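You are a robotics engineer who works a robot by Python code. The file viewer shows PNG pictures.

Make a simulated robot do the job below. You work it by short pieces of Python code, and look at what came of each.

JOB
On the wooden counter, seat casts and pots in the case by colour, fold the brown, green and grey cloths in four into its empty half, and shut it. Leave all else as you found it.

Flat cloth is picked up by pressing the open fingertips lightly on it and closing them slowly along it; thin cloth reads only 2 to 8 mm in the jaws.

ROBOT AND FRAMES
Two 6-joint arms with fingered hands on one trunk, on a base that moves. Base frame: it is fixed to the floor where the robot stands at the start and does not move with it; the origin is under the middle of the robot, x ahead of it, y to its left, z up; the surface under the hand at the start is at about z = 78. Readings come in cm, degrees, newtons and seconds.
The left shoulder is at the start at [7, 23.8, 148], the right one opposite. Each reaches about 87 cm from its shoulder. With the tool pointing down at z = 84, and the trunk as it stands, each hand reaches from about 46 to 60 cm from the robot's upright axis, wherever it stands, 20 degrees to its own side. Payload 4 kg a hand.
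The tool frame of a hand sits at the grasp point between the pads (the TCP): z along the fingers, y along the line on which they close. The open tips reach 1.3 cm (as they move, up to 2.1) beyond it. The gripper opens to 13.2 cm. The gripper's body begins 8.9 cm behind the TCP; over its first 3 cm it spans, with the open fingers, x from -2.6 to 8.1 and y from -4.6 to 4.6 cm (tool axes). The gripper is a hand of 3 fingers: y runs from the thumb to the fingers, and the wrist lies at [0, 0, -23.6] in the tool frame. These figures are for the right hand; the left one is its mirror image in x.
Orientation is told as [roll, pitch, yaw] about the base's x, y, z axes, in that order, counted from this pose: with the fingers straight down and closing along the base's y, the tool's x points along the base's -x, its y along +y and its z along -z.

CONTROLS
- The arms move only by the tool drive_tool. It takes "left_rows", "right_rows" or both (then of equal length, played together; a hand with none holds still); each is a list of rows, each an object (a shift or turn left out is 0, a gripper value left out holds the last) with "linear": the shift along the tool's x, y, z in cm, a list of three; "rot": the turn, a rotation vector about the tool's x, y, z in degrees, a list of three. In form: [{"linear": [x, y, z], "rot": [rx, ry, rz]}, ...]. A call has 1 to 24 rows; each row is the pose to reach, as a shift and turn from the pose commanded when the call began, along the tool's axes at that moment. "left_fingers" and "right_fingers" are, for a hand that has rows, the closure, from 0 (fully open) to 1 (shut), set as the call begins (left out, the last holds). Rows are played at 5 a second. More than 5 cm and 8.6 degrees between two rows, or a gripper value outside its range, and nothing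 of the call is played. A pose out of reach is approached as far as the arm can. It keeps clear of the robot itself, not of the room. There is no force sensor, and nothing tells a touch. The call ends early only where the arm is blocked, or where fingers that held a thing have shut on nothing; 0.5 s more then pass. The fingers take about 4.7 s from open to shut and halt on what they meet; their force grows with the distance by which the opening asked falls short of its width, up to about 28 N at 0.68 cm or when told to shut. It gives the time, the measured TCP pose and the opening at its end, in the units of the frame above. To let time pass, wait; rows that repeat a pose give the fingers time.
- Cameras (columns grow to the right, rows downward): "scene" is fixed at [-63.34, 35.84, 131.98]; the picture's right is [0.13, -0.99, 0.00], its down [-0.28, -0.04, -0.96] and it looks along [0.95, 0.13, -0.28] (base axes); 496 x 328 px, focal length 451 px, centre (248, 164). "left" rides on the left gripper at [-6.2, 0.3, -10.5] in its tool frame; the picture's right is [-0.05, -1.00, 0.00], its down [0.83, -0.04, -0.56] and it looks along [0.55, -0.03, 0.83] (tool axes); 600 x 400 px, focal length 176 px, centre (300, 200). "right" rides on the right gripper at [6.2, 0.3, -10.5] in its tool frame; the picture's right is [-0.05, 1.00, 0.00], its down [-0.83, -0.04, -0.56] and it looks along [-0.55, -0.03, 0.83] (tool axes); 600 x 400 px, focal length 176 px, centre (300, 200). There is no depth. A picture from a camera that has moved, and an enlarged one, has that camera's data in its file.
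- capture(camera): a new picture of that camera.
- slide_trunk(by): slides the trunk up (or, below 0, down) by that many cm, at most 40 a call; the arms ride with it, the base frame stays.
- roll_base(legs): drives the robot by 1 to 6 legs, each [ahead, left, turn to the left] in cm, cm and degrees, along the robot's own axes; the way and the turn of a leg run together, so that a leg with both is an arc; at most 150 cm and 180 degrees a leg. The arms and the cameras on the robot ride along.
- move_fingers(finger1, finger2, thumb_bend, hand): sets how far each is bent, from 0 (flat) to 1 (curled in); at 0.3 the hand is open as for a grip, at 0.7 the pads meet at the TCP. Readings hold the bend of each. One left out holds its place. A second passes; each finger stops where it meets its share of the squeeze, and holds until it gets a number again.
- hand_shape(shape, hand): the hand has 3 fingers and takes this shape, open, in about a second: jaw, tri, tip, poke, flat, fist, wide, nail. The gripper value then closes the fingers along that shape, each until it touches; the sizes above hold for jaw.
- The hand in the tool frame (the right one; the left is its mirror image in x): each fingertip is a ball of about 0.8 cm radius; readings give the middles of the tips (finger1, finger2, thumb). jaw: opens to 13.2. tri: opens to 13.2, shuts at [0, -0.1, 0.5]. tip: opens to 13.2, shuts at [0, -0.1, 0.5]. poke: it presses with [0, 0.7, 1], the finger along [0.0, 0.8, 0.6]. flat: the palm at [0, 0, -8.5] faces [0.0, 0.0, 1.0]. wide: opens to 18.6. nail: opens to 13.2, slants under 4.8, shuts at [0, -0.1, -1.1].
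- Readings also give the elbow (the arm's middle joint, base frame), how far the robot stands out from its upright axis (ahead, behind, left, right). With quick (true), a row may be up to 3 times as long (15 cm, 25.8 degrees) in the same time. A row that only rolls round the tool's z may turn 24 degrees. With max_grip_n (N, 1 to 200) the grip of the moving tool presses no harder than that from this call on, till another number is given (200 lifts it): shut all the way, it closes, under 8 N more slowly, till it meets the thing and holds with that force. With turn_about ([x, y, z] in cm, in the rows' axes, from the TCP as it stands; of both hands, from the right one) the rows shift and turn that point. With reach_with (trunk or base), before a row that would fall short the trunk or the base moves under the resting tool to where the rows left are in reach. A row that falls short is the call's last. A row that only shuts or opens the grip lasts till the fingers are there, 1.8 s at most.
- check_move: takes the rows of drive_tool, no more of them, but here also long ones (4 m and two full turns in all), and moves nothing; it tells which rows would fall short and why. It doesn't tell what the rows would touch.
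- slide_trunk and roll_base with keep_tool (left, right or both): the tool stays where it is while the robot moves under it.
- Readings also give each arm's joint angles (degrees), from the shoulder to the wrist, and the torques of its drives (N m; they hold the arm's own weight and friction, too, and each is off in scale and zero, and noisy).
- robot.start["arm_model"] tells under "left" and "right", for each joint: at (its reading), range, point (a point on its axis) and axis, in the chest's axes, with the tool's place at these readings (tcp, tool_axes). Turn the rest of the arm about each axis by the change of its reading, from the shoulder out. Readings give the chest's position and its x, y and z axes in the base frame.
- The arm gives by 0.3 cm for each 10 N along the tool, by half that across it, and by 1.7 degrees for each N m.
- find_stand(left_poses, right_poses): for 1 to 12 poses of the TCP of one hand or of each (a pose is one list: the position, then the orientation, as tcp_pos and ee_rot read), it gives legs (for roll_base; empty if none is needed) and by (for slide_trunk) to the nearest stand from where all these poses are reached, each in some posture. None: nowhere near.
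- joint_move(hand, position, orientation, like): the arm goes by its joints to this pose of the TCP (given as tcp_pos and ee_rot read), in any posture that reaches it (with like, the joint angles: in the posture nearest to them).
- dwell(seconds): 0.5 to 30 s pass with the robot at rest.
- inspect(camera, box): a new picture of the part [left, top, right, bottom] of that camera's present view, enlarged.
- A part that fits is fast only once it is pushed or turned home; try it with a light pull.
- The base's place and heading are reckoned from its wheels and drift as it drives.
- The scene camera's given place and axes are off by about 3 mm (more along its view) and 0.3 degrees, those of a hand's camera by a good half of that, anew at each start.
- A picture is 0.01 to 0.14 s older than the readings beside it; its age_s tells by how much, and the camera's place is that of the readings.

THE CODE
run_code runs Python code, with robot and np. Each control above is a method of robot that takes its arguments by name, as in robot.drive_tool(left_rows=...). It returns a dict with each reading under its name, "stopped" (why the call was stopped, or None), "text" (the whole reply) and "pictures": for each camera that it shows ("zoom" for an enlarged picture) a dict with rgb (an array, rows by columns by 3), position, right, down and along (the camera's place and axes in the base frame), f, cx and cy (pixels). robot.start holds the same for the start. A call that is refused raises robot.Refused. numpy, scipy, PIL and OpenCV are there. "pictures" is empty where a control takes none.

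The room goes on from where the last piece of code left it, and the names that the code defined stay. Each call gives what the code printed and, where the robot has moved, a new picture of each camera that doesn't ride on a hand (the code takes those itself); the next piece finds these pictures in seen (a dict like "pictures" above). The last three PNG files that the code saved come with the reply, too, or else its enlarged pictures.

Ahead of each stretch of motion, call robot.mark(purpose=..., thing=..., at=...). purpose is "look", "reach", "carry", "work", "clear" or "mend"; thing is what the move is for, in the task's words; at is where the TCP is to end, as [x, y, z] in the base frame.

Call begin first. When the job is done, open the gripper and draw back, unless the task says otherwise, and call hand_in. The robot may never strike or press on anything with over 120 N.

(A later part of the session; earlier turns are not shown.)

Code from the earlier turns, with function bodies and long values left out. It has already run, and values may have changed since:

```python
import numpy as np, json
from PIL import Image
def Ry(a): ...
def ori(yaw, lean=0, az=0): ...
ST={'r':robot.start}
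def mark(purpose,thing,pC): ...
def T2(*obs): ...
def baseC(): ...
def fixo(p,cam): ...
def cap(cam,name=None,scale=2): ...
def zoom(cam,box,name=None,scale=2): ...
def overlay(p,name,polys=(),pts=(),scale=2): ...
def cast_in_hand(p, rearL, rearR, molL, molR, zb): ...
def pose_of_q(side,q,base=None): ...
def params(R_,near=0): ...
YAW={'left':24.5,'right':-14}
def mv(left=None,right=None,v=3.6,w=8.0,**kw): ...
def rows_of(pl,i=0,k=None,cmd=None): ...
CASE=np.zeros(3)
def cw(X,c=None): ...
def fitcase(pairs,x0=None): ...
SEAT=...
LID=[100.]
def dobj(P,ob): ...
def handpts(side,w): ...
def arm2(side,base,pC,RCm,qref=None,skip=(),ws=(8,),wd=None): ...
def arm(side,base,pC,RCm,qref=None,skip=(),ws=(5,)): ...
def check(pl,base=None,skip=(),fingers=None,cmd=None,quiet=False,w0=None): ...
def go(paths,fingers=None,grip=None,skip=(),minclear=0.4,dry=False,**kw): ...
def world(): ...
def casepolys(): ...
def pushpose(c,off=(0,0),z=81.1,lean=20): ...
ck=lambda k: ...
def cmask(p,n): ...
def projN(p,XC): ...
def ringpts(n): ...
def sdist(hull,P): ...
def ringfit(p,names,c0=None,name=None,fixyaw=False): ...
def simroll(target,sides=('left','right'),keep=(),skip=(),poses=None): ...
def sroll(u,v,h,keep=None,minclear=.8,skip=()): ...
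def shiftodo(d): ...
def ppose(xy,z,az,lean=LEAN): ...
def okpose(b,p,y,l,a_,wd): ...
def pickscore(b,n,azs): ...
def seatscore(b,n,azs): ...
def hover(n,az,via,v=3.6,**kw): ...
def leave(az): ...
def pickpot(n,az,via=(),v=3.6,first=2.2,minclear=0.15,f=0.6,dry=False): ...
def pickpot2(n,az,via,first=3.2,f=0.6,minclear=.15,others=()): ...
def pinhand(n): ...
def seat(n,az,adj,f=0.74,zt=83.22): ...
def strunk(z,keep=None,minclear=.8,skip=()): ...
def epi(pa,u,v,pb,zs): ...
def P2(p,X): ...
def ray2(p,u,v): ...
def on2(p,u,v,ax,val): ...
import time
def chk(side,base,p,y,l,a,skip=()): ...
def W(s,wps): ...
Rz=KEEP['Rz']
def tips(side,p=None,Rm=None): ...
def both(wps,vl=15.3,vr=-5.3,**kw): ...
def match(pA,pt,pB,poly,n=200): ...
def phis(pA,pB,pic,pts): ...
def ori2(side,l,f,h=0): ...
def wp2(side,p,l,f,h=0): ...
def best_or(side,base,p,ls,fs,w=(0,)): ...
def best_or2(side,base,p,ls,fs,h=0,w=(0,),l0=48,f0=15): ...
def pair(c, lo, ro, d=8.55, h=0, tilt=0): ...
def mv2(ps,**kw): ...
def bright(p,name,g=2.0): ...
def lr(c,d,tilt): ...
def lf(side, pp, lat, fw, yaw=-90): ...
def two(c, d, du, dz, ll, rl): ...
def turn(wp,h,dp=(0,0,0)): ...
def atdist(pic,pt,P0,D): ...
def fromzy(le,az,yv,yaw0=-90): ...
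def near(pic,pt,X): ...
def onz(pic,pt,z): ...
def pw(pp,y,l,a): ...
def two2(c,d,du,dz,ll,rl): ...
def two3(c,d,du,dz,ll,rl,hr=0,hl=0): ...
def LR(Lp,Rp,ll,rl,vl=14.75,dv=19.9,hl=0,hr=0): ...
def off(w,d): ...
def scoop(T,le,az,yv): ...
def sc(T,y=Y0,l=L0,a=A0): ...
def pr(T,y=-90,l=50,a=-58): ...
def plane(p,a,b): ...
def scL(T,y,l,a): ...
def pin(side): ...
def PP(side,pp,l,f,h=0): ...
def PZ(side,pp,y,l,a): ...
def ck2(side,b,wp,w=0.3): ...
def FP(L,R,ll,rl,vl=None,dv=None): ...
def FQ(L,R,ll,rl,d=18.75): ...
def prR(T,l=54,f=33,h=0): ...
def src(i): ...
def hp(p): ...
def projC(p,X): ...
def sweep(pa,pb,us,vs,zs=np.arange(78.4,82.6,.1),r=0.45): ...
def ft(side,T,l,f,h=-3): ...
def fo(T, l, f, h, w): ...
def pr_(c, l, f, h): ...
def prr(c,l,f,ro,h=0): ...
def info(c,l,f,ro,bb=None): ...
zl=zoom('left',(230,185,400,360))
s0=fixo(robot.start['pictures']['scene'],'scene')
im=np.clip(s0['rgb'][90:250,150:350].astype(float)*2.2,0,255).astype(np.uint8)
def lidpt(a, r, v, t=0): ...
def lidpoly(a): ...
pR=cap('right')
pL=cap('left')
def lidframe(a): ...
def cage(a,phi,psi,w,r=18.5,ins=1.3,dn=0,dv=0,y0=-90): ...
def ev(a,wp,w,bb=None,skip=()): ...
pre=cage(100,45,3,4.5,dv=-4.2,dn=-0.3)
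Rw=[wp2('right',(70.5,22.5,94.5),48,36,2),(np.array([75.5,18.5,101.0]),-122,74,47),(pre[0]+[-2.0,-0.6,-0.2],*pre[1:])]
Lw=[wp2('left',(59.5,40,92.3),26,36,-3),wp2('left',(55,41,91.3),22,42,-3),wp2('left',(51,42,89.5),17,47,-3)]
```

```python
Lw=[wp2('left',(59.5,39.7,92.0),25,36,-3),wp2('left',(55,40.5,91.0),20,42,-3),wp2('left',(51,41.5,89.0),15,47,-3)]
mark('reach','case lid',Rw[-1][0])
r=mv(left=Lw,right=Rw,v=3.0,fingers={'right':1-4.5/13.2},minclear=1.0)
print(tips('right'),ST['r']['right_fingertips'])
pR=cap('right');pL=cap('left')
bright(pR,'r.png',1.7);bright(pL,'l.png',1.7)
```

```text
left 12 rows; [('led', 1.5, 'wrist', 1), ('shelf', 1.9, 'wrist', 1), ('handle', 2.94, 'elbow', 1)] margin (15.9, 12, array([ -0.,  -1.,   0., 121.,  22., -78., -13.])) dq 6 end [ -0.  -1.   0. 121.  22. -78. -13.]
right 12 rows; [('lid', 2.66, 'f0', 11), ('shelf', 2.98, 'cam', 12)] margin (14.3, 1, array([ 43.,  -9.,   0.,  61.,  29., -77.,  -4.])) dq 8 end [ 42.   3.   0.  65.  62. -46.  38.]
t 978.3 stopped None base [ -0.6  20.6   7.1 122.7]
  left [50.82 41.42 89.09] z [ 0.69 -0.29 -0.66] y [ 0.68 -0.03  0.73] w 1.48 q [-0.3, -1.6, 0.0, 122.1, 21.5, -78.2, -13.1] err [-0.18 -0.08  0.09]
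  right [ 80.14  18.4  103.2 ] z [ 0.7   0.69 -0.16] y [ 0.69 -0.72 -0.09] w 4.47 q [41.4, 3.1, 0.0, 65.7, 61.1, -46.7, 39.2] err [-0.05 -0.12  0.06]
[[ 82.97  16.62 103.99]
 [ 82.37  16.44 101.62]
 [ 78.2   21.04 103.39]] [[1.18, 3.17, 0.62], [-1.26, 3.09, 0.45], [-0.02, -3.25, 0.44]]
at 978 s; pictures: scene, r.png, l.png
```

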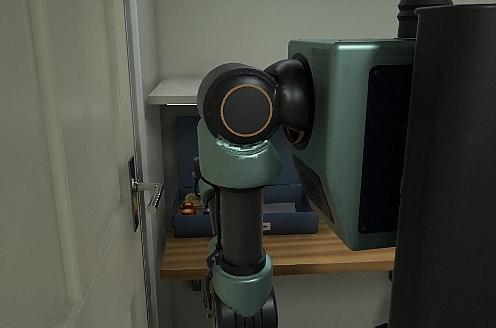

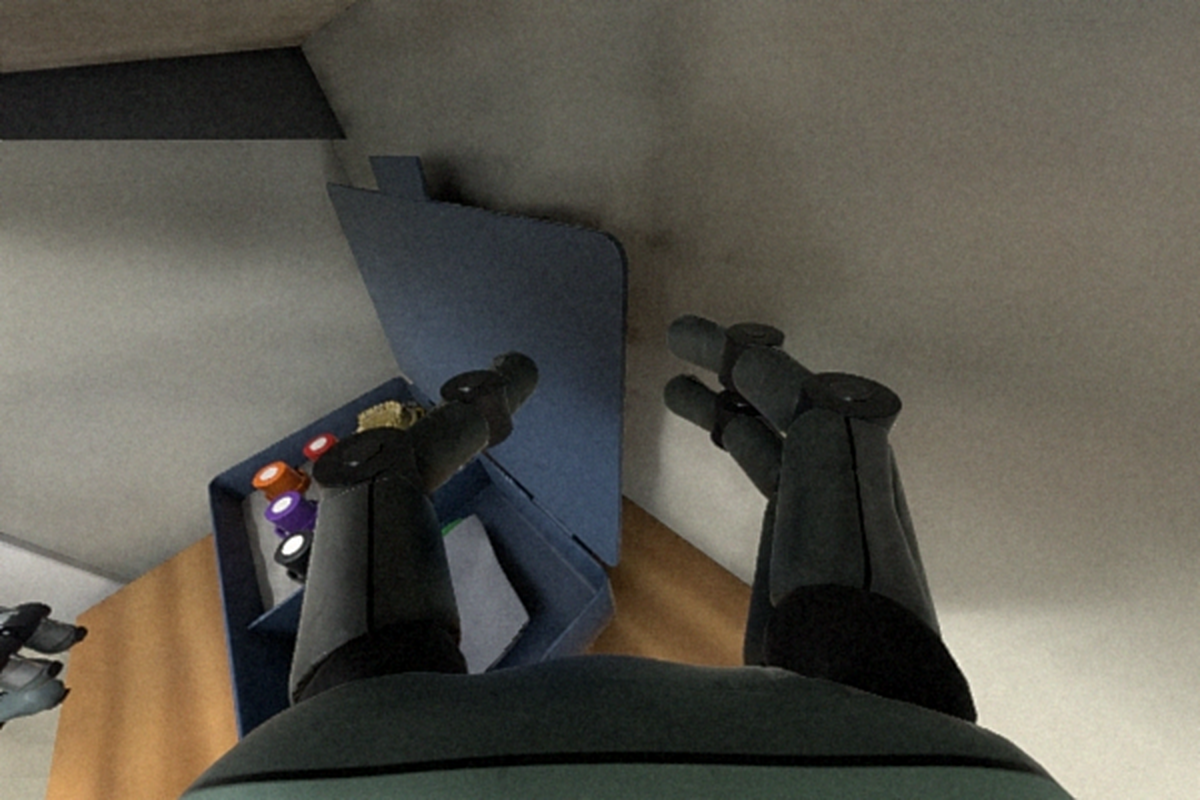

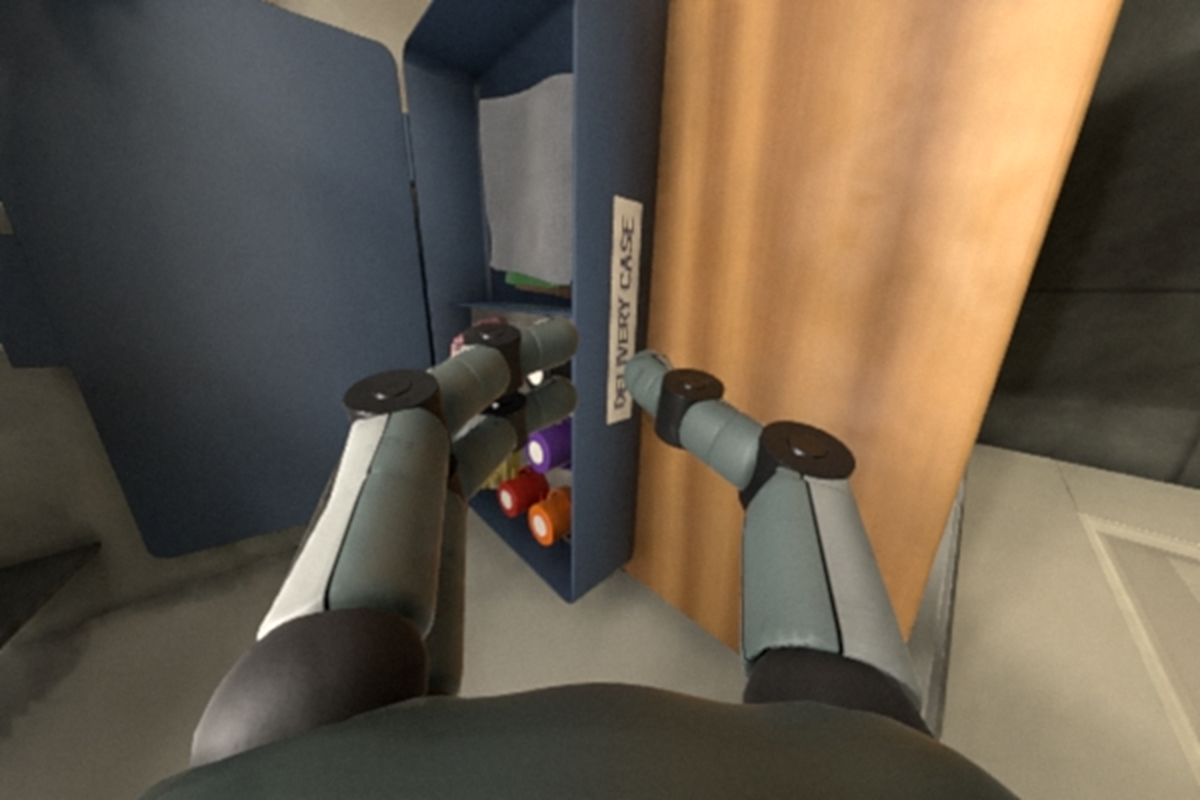

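```python
print('bracket tip',T2((pR,345,138),(pL,101,544)))
print('tab L base',T2((pR,379,191),(pL,70,368)),'tab R base',T2((pR,428,200),(pL,13,233)))
print('top-left',T2((pR,328,184),(pL,150,556)))
print('wall foot',on2(pR,700,550,2,78),on2(pR,640,507,2,78))
for p in [(628,280),(625,400),(621,540)]: print('edge at v=20.3',on2(pR,*p,1,20.3))
print([lidpt(100,r_,20.7).round(2) for r_ in (22,18.5,10,0)], lidpt(100,22,37.6).round(2),lidpt(100,22,43.6).round(2))
overlay(pR,'r.png',polys=[lidpoly(100)]+casepolys()[:2])
```

```text
bracket tip (array([ 87.81,  58.85, 109.58]), [0.03, 0.03])
tab L base (array([ 84.04,  44.05, 106.73]), [0.01, 0.01]) tab R base (array([ 83.97,  35.72, 106.71]), [0.03, 0.03])
top-left (array([ 84.34,  59.43, 106.6 ]), [0.14, 0.14])
wall foot [87.79 17.59 78.  ] [87.75 24.54 78.  ]
edge at v=20.3 [ 84.26  20.3  104.73]
edge at v=20.3 [83.28 20.3  98.9 ]
edge at v=20.3 [81.22 20.3  87.06]
[array([ 83.42,  20.1 , 106.67]), array([ 82.81,  20.11, 103.22]), array([81.34, 20.13, 94.85]), array([79.6 , 20.16, 85.  ])] [ 83.66  37.   106.67] [ 83.74  43.   106.67]
at 978 s; pictures: r.png
```

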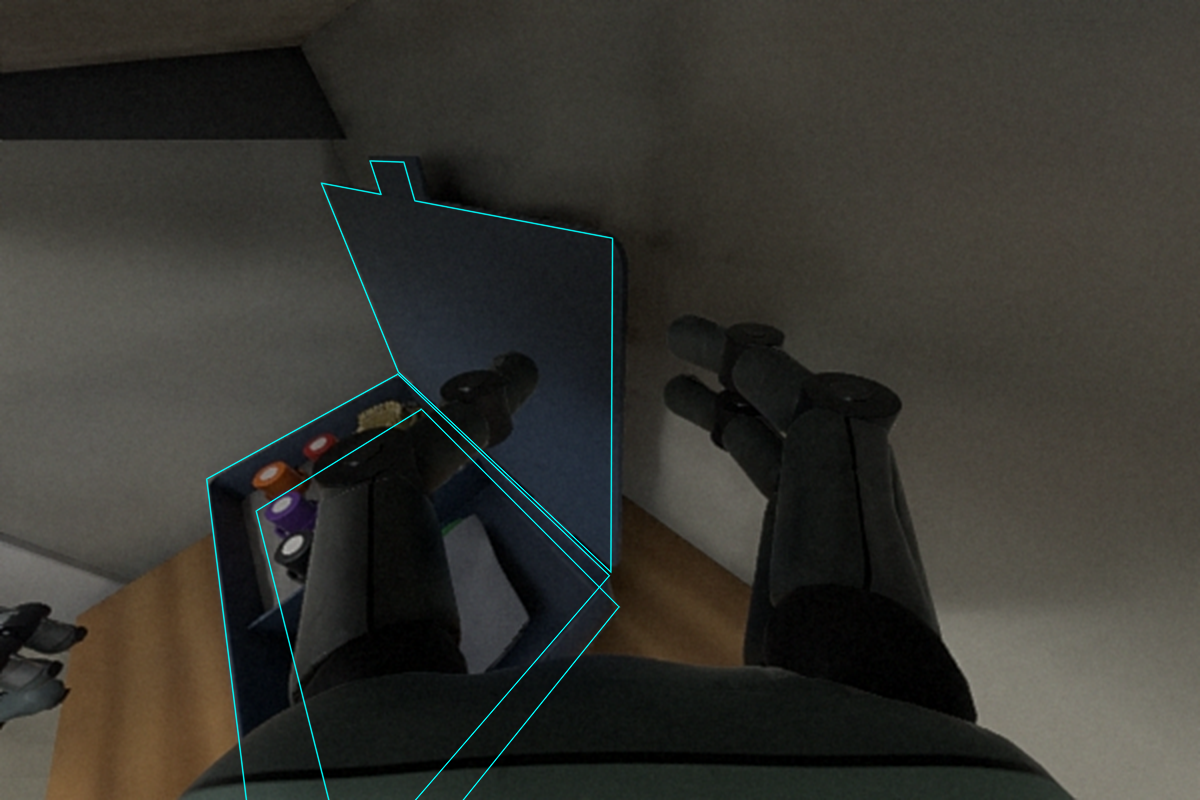

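```python
_lidpt0=lidpt
def lidpt(a,r,v,t=0): return _lidpt0(a,r,v,t+0.55*np.sin(np.radians(a)))
_world_old=world
def world():
    o=_world_old();a=LID[0]
    o['lid']=(Rz(CASE[2])@Ry(a),lidpt(a,0,40.7),np.array([-22,-19.9,-.22]),np.array([0,19.9,.22]))
    o['bwall']=(*o['bwall'][:2],np.array([87.6,-100,0.]),np.array([100.,100,250]))
    return o
pL0=pL;pS0=cap('scene')
Rw=[cage(100,45,3,4.5,dv=-3.6,dn=-0.35),cage(100,45,3,4.5,dv=-2,dn=-0.25),cage(100,45,3,4.5,dv=0.2,dn=-0.25)]
mark('reach','case lid',Rw[-1][0])
r=mv(right=Rw,v=1.3,minclear=0.4)
print(tips('right'))
zr=zoom('right',(230,90,390,230));bright(zr,'zr.png',2.2)
```

```text
right 7 rows; [('lid', 0.27, 'f0', 7), ('bwall', 1.27, 'f0', 6), ('shelf', 2.87, 'cam', 3)] margin (20.6, 7, array([ 50.,  -2.,   0.,  51.,  61., -41.,  32.])) dq 5 end [ 50.  -2.   0.  51.  61. -41.  32.]
NOT RUN: clearance
[[ 82.97  16.62 103.99]
 [ 82.37  16.44 101.62]
 [ 78.2   21.04 103.39]]
at 978 s; pictures: scene, zr.png
```

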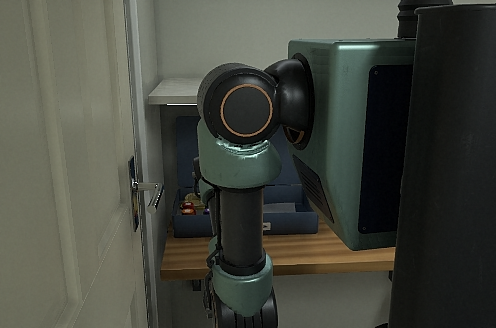

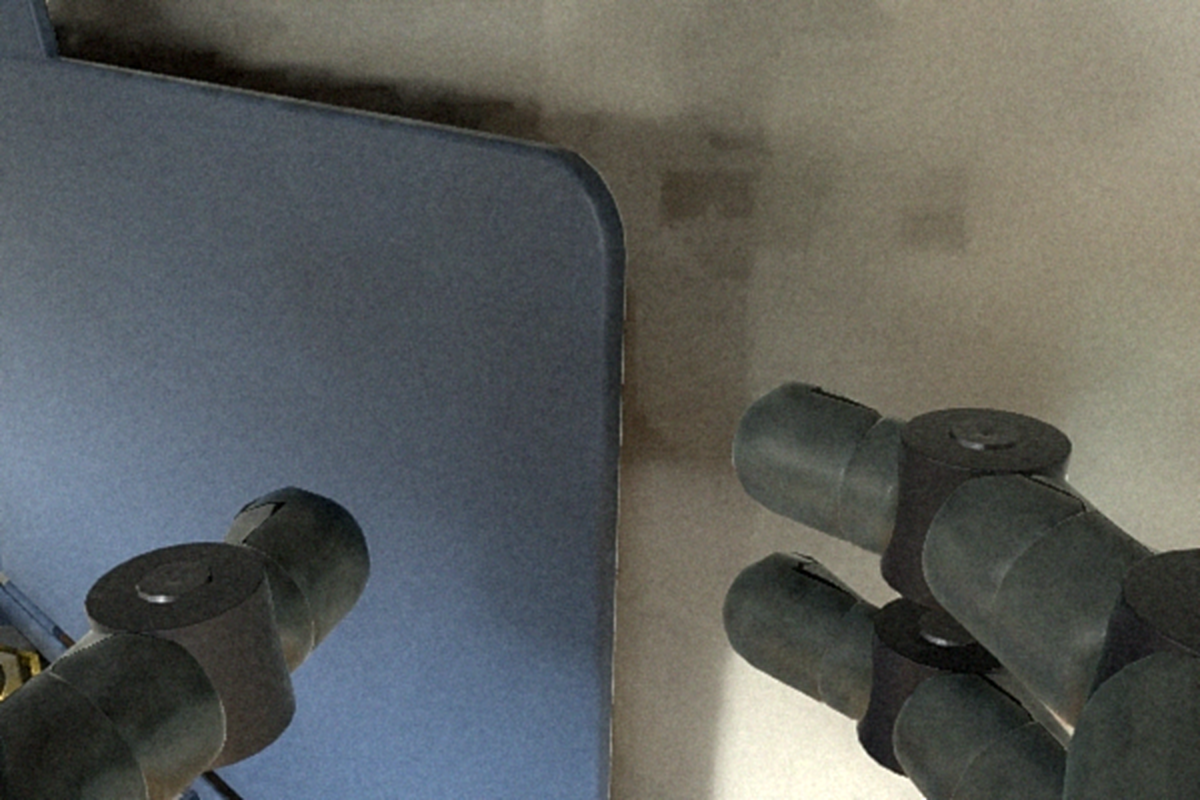

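```python
Rw=[cage(100,44,3,4.5,dv=-3.6,dn=-0.2),cage(100,43,3,4.5,dv=-2,dn=0.0),cage(100,42,3,4.5,dv=0.1,dn=0.0)]
r=mv(right=Rw,v=1.3,minclear=0.35)
print(tips('right'))
zr=zoom('right',(230,90,390,230));bright(zr,'zr.png',2.2)
```

```text
right 7 rows; [('lid', 0.75, 'f0', 7), ('bwall', 0.92, 'f0', 7), ('shelf', 2.92, 'cam', 3)] margin (21.9, 7, array([ 52.,  -1.,   0.,  45.,  68., -43.,  27.])) dq 6 end [ 52.  -1.   0.  45.  68. -43.  27.]
t 980.2 stopped None base [ -0.5  20.6   7.1 122.7]
  right [ 83.03  23.23 103.27] z [ 0.66  0.73 -0.16] y [ 0.73 -0.68 -0.09] w 4.47 q [51.7, -0.9, 0.0, 47.3, 66.5, -43.7, 28.4] err [-0.06 -0.05  0.08]
[[ 85.96  21.59 104.03]
 [ 85.36  21.39 101.67]
 [ 80.95  25.75 103.49]]
at 980 s; pictures: scene, zr.png
```

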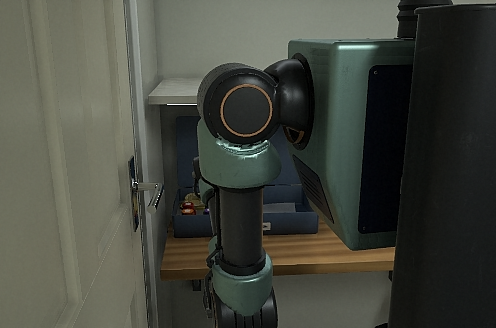

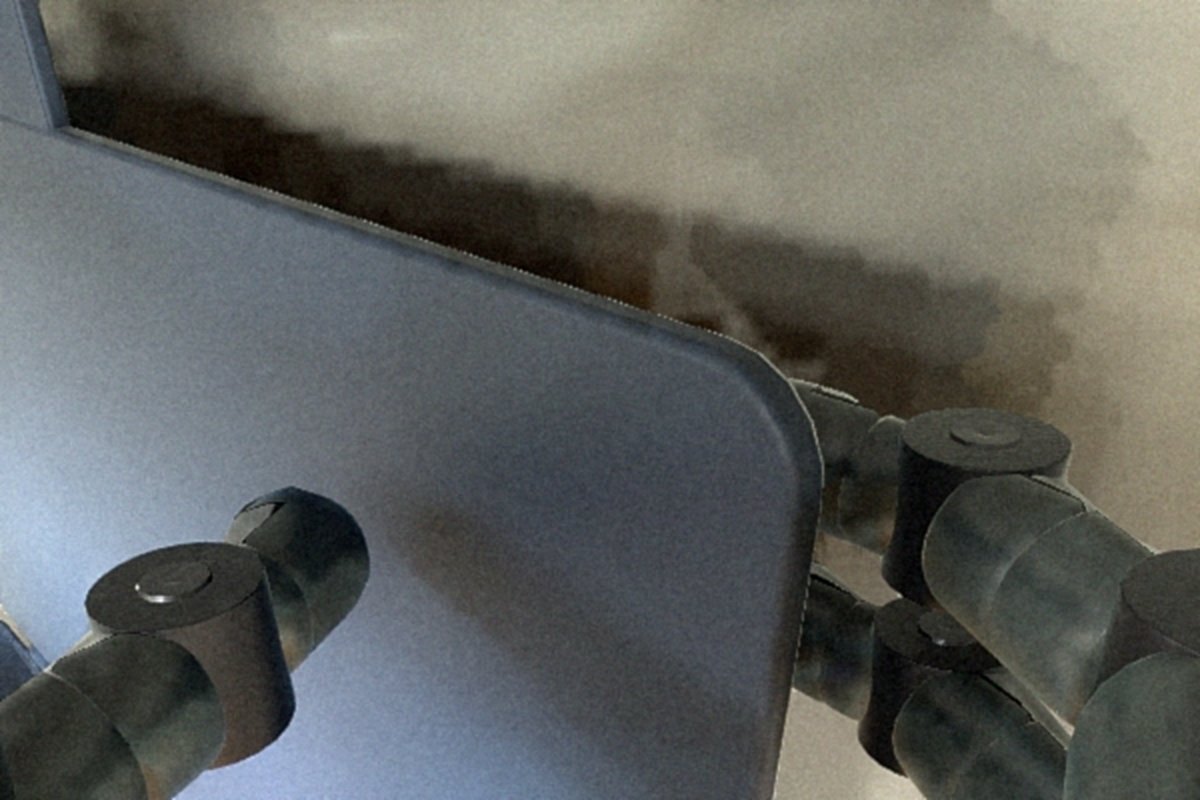

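```python
zL0=zoom('left',(270,80,350,310))
Rw=[cage(96,40,5,3.2,dv=0.3),cage(90,37,7,2.8,dv=0.3)]
mark('work','case lid',cage(8,-38,28,2.5)[0])
r=mv(right=Rw,v=0.8,w=5,fingers={'right':1-2.8/13.2},skip=('lid',),minclear=0.35)
print(tips('right'),ST['r']['right_fingertips'])
pR=cap('right');pL=cap('left')
overlay(pR,'r.png',polys=[lidpoly(92)]+casepolys()[:2])
zL1=zoom('left',(270,80,350,310))
import cv2
g0,g1=[z['rgb'].astype(np.float32).mean(2) for z in (zL0,zL1)]
print(cv2.phaseCorrelate(g0[:180,280:400],g1[:180,280:400]))
Image.fromarray(np.clip(np.hstack([pL0['rgb'][:,:400],pL['rgb'][:,:400]])*1.7,0,255).astype(np.uint8)).resize((1600,800)).save('l.png')
```

```text
right 6 rows; [('bwall', 1.17, 'f0', 1), ('shelf', 2.95, 'cam', 2)] margin (22.0, 1, array([ 52.,  -1.,   0.,  46.,  68., -44.,  26.])) dq 5 end [ 46.   0.   0.  55.  72. -48.  16.]
t 981.8 stopped None base [ -0.5  20.6   7.1 122.7]
  right [ 79.83  22.75 103.61] z [ 0.61  0.79 -0.1 ] y [ 0.79 -0.61  0.07] w 2.7 q [45.6, 0.7, 0.0, 56.4, 72.0, -48.3, 16.9] err [-0.08 -0.06  0.07]
[[ 81.96  22.03 104.91]
 [ 81.9   21.59 102.55]
 [ 78.22  24.48 103.43]] [[1.2, 2.22, 0.61], [-1.19, 2.26, 0.45], [0.03, -2.34, 0.39]]
((0.024654693571804387, -0.033786018403873186), 0.9960565913165057)
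at 982 s; pictures: scene, r.png, l.png
```

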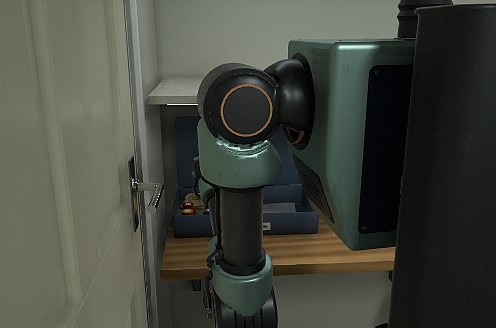

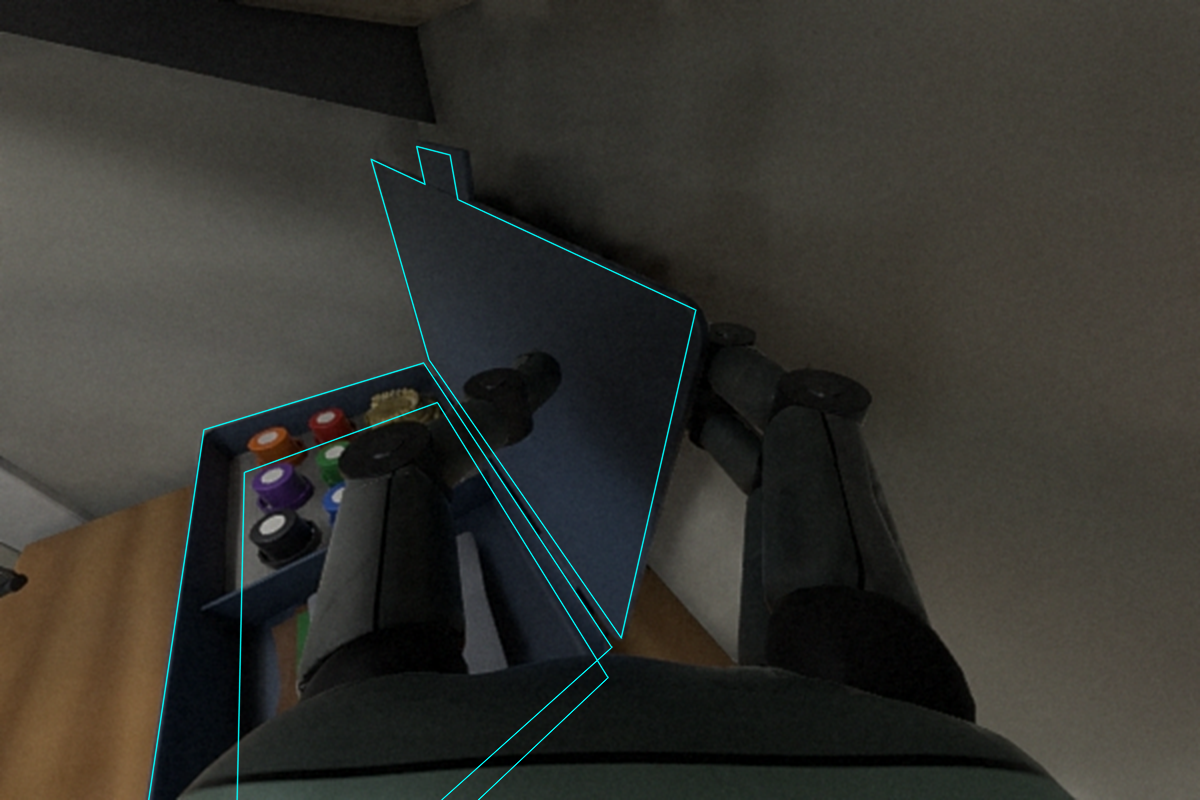

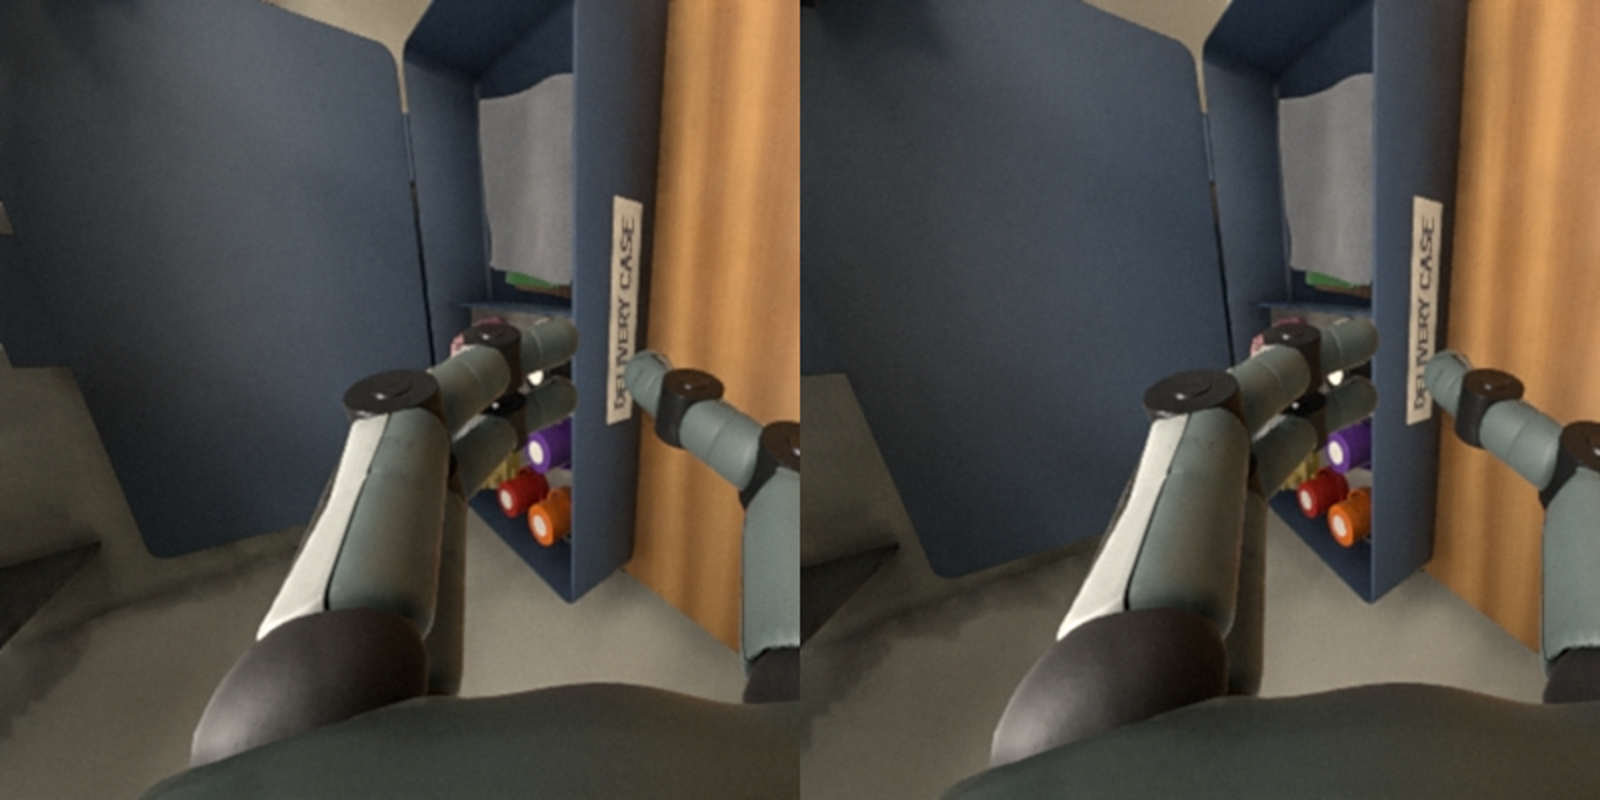

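```python
seq=[(80,32,10),(70,26,15),(60,18,20),(50,9,24),(40,0,27),(32,-8,28),(25,-15,28)]
Rw=[cage(a,ph,ps_,2.3,dv=0.4) for a,ph,ps_ in seq]
for (a,ph,ps_),wp in zip(seq,Rw): print(a,ev(a,wp,2.3)[2][:2])
r=mv(right=Rw,v=1.7,w=7,fingers={'right':1-2.3/13.2},skip=('lid',),minclear=0.8)
print(tips('right'),ST['r']['right_fingertips'])
pR=cap('right');pL=cap('left')
overlay(pR,'r.png',polys=[lidpoly(25)]+casepolys()[:2]);bright(pL,'l.png',1.6)
zL1=zoom('left',(270,80,350,310));g1=zL1['rgb'].astype(np.float32).mean(2)
print(cv2.phaseCorrelate(g0[:180,280:400],g1[:180,280:400]))
```

```text
80 [('lid', (0.55, 'f0')), ('shelf', (4.0, 'cam'))]
70 [('lid', (0.76, 'th0')), ('shelf', (4.99, 'cam'))]
60 [('lid', (0.87, 'th0')), ('shelf', (6.26, 'cam'))]
50 [('lid', (0.95, 'th0')), ('shelf', (6.96, 'wrist'))]
40 [('lid', (0.98, 'th0')), ('shelf', (7.2, 'wrist'))]
32 [('lid', (0.95, 'f0')), ('shelf', (7.57, 'wrist'))]
25 [('lid', (0.9, 'f0')), ('cright', (5.94, 'th0'))]
right 14 rows; [] margin (23.6, 1, array([ 45.,   1.,   0.,  56.,  73., -49.,  14.])) dq 6 end [ 24.   2.   0.  86.  57. -76. -34.]
t 985.0 stopped None base [ -0.6  20.5   7.1 122.7]
  right [62.7  22.37 93.29] z [ 0.31  0.85 -0.43] y [0.53 0.22 0.82] w 2.3 q [24.2, 1.9, 0.0, 87.3, 57.7, -76.7, -33.8] err [-0.12 -0.07  0.07]
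[[62.91 23.77 95.1 ]
 [64.85 22.63 94.17]
 [61.76 22.28 91.43]] [[1.19, 1.9, 0.48], [-1.24, 1.91, 0.51], [0.0, -2.05, 0.42]]
((0.03908712895459843, 0.23172136547226785), 0.9771139857504103)
at 985 s; pictures: scene, r.png, l.png
```

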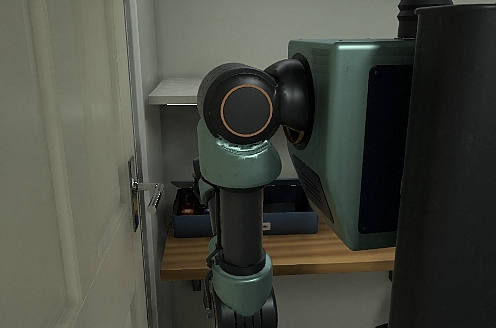

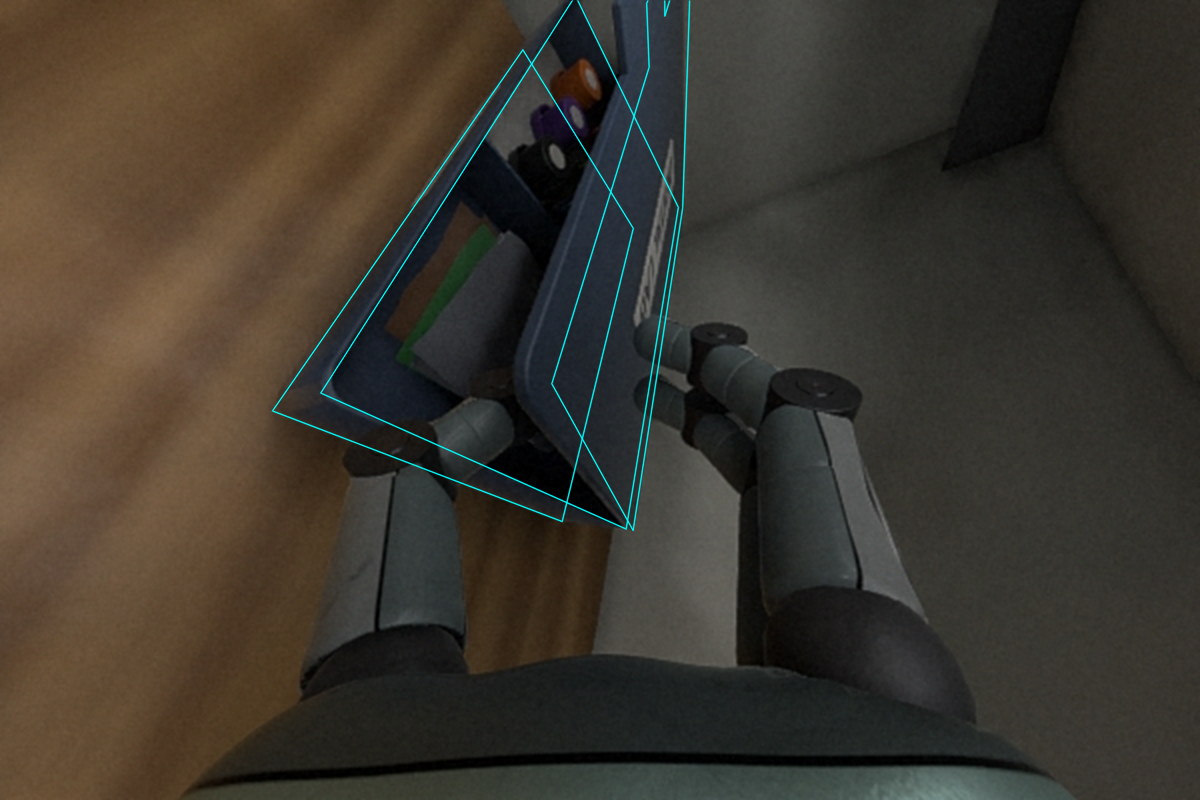

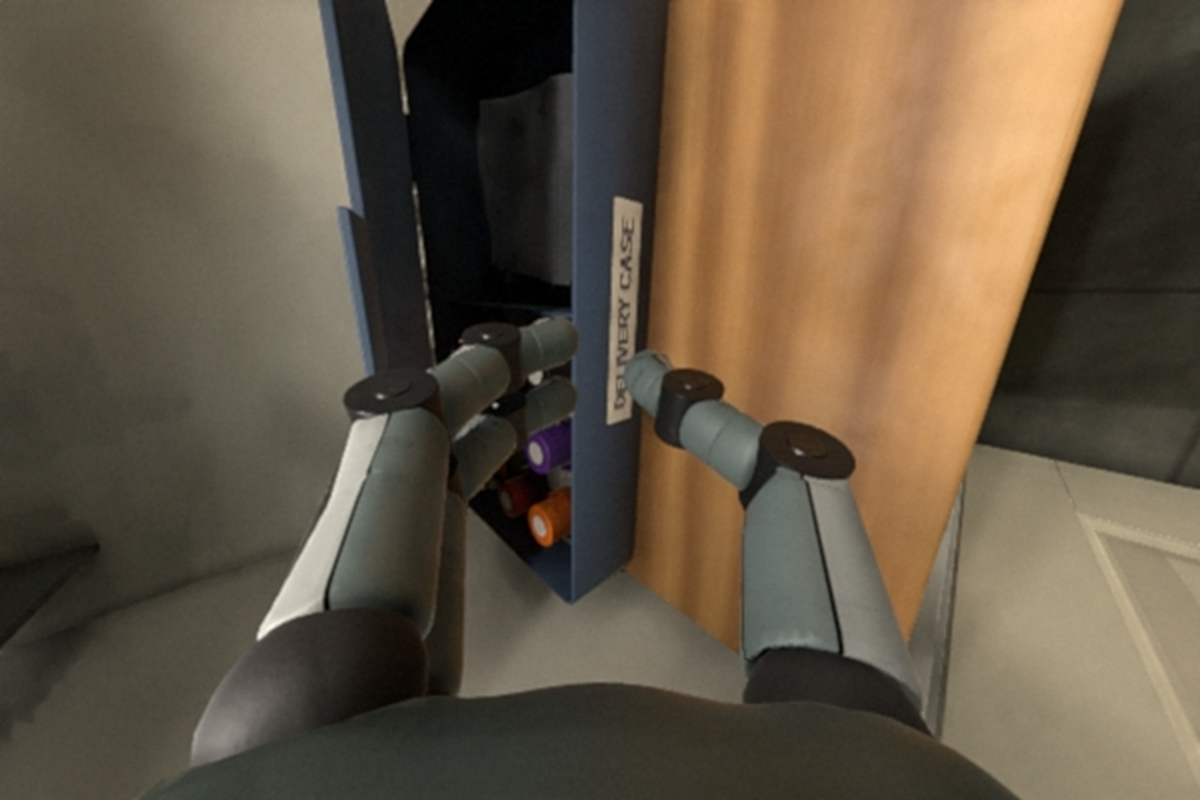

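```python
TH=np.array([0.0,-2.05,0.42])
def thp(T,a,ph,ps_):
    wp=cage(a,ph,ps_,2.3);R_=ori(*wp[1:]);return (np.array(T,float)-R_@TH,*wp[1:])
print(cw([61,20.6,84.75]))
Rw=[thp((61.4,21.7,89.0),16,-24,27),thp((61.3,21.2,86.9),9,-33,25),thp((61.3,20.7,86.3),7,-35,24),thp((61.2,19.9,86.1),7,-35,24),thp((61.1,19.3,85.75),7,-35,24),thp((61.0,18.5,85.5),7,-35,24)]
for wp in Rw: print(ev(100,wp,2.3))
r=mv(right=Rw,v=[1.3,1.0,0.5,0.35,0.3,0.4],w=6,skip=('lid',),minclear=0.15)
time.sleep(0.5)
print(tips('right'))
pR=cap('right');pL=cap('left')
bright(pR,'r.png',1.7);bright(pL,'l.png',1.6)
```

```text
[60.3  20.32 84.75]
(22.4, [24, 1, 0, 86, 52, -79, -42], [('cright', (3.58, 'th0')), ('cfront', (4.39, 'th0')), ('led', (8.41, 'wrist'))])
(19.6, [25, -1, 0, 85, 45, -82, -48], [('cright', (1.42, 'th0')), ('cfront', (2.9, 'th0')), ('cfloor', (7.69, 'th0'))])
(20.0, [25, -1, 0, 85, 45, -82, -50], [('cright', (0.74, 'th0')), ('cfront', (2.63, 'th0')), ('cfloor', (7.09, 'th0'))])
(22.2, [24, 0, 0, 85, 46, -82, -50], [('cright', (0.58, 'th0')), ('cfront', (2.66, 'th0')), ('cfloor', (6.91, 'th0'))])
(23.8, [24, 1, 0, 85, 47, -82, -50], [('cright', (0.56, 'th0')), ('cfront', (2.6, 'th0')), ('cfloor', (6.63, 'th0'))])
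(25.6, [23, 3, 0, 85, 48, -82, -51], [('cright', (1.08, 'th0')), ('cfront', (2.81, 'th0')), ('cfloor', (6.55, 'th0'))])
right 14 rows; [('cright', 0.52, 'th0', 10), ('cfront', 2.6, 'th0', 11)] margin (19.7, 5, array([ 25.,  -1.,   0.,  85.,  45., -82., -48.])) dq 4 end [ 23.   3.   0.  85.  48. -82. -51.]
t 988.2 stopped None base [ -0.6  20.6   7.1 122.7]
  right [61.49 19.22 87.47] z [ 0.27  0.75 -0.61] y [0.34 0.52 0.79] w 2.27 q [22.9, 3.0, 0.0, 86.3, 48.6, -82.0, -50.3] err [-0.09 -0.03  0.11]
[[61.19 21.06 88.8 ]
 [63.39 20.07 88.52]
 [60.91 18.47 85.6 ]]
at 988 s; pictures: scene, r.png, l.png
```

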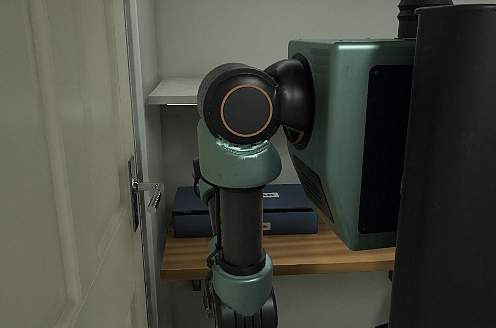

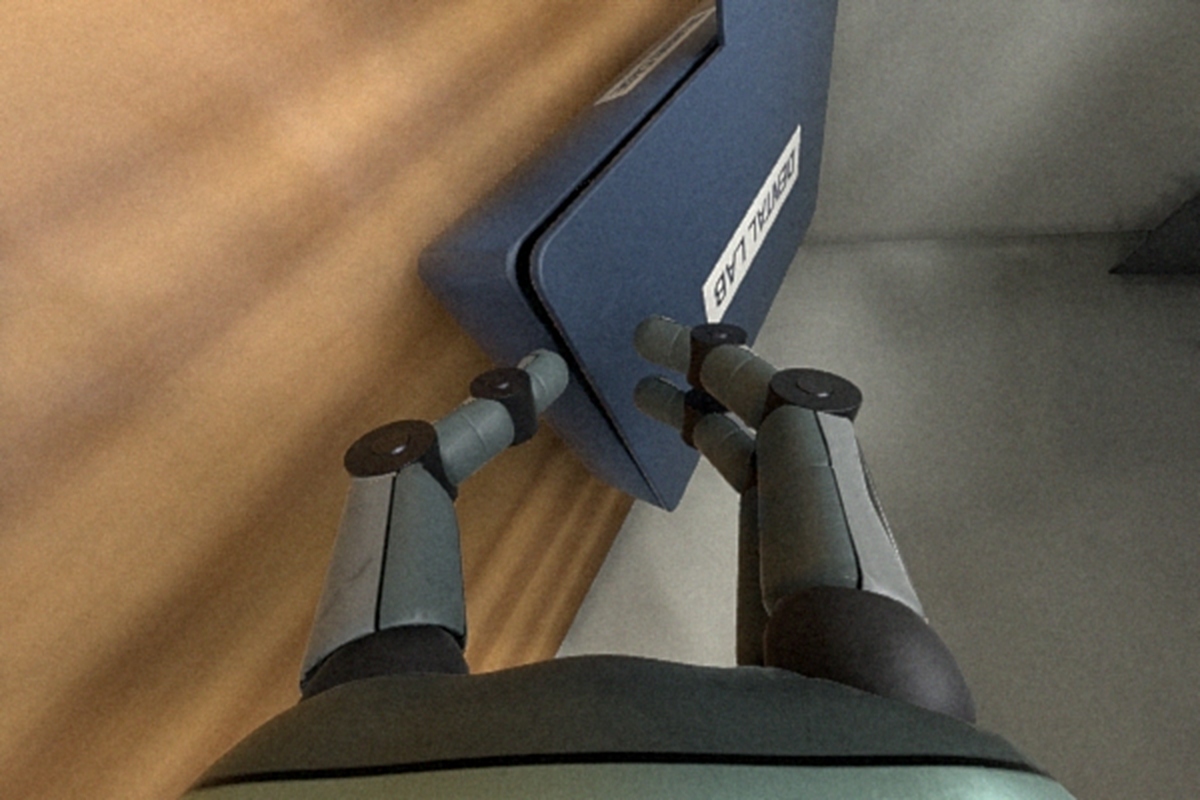

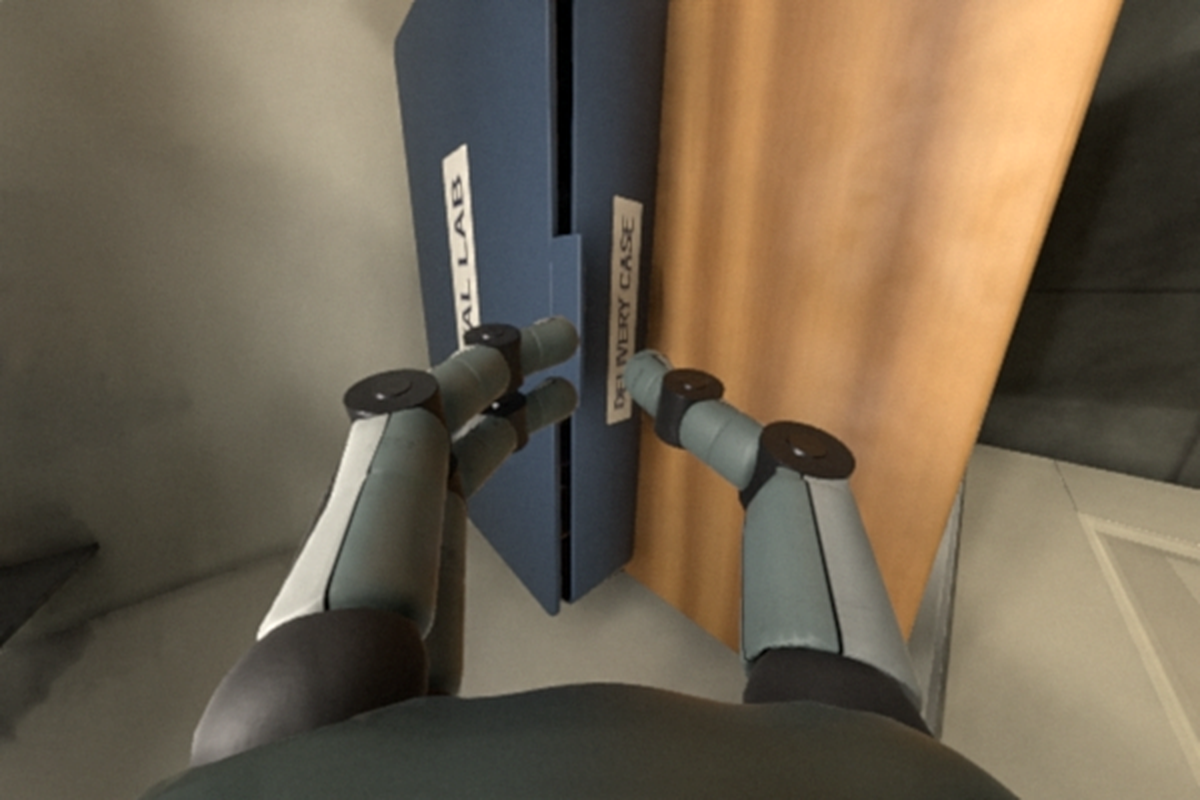

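```python
za=zoom('left',(240,200,330,320));bright(za,'za.png',3.0)
zb=zoom('right',(240,100,350,270));bright(zb,'zb.png',2.2)
zs=zoom('scene',(165,175,325,245));bright(zs,'zs.png',2.4)
print('lid front edge',on2(pL,549,60,0,57.9),on2(pL,556,60,0,57.9),'rim',on2(pL,573,60,0,57.9))
print(SEAT)
```

```text
lid front edge [57.9  28.89 85.71] [57.9  28.75 85.32] rim [57.9  28.38 84.34]
{'red': (68.19, 56.5), 'green': (68.19, 50.3), 'blue': (68.19, 44.12), 'orange': (63.12, 56.5), 'purple': (63.12, 50.3), 'black': (63.12, 44.12)}
at 988 s; pictures: za.png, zb.png, zs.png
```

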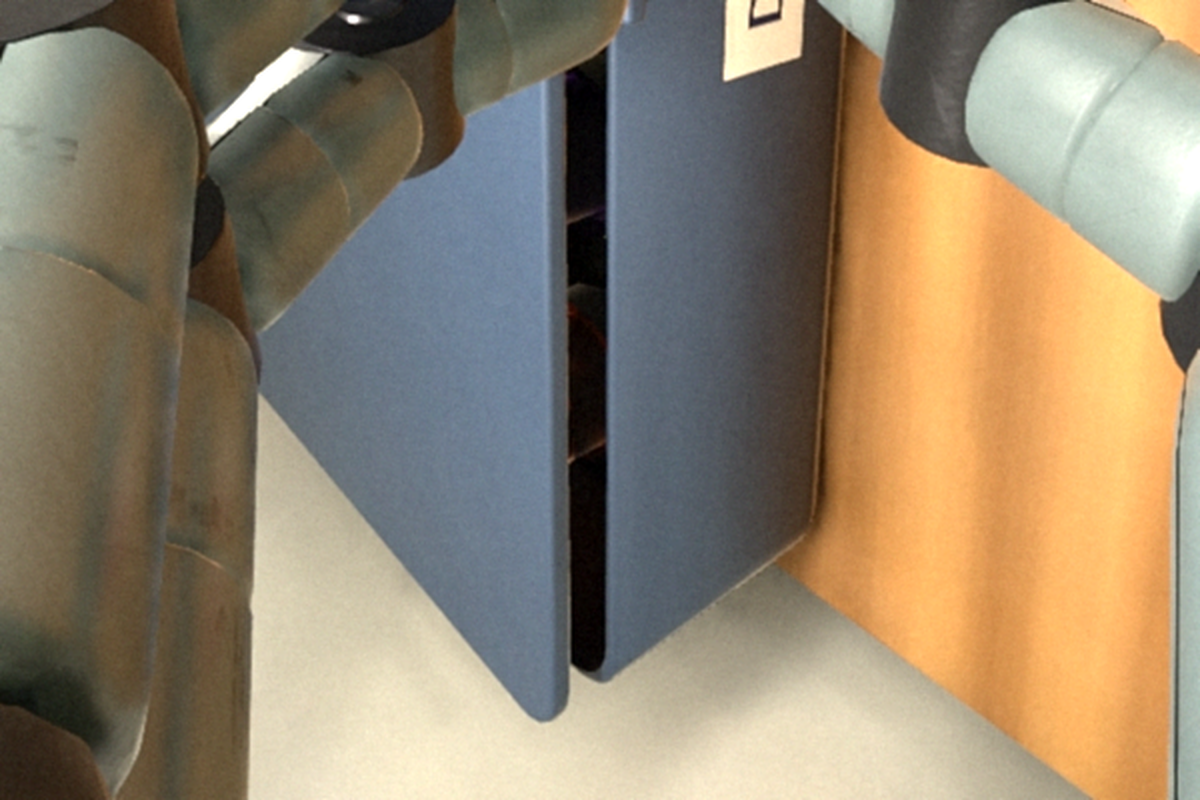

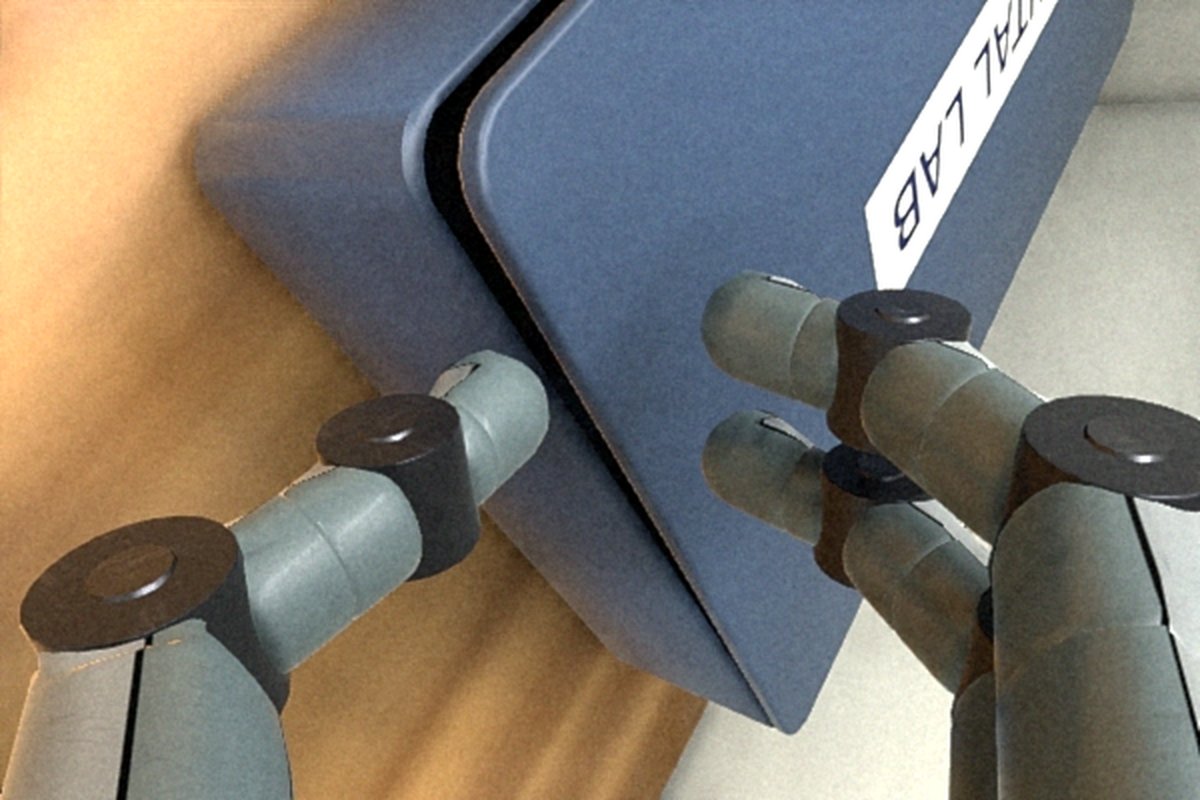

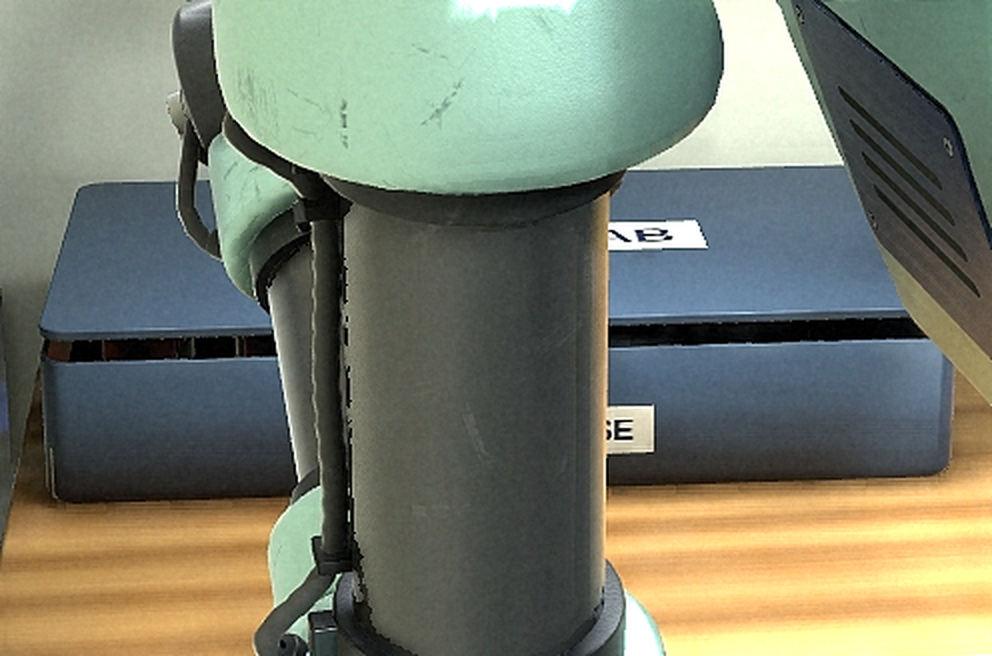

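```python
zq=zoom('scene',(160,95,340,245))
print('yellow top',[on2(zq,232,430,0,u).round(2) for u in (76,77,78)],'back rim',on2(zq,240,408,0,79.6),'front rim',on2(zq,220,527,0,58.3))
for n,a,b_ in (('orange',(712,697),(541,524)),('red',(533,618),(508,497)),('purple',(710,452),(536,453))):
    print(n,T2((zl,*a),(pL0,*b_)))
print('blue,green z by seat u',on2(zl,539,177,0,67.8),on2(zl,533,397,0,67.9))
print('yellow teeth',[on2(zl,303,470,2,z).round(2) for z in (83.5,84,84.5,85)])
print('pink teeth',[on2(zl,310,225,2,z).round(2) for z in (83.5,84,84.5,85)])
print('front gap',on2(zs,700,321,0,57.9),on2(zs,700,344,0,57.9),on2(zs,150,338,0,58.3),on2(zs,150,361,0,58.3))
```

```text
yellow top [array([76.  , 56.27, 84.38]), array([77.  , 56.33, 84.02]), array([78.  , 56.39, 83.65])] back rim [79.6  55.85 84.72] front rim [58.3  56.23 84.58]
orange (array([62.6 , 56.1 , 83.94]), [0.08, 0.08])
red (array([67.75, 56.14, 83.91]), [0.13, 0.13])
purple (array([62.72, 49.94, 84.04]), [0.01, 0.01])
blue,green z by seat u [67.8  43.88 83.54] [67.9  50.04 83.69]
yellow teeth [array([77.27, 55.12, 83.5 ]), array([76.72, 54.7 , 84.  ]), array([76.17, 54.28, 84.5 ]), array([75.62, 53.86, 85.  ])]
pink teeth [array([76.69, 46.47, 83.5 ]), array([76.16, 46.28, 84.  ]), array([75.63, 46.09, 84.5 ]), array([75.09, 45.9 , 85.  ])]
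front gap [57.9  31.79 85.76] [57.9  31.77 84.68] [58.3  55.58 85.67] [58.3  55.63 84.61]
at 988 s; pictures: 1868_zoom.png
```

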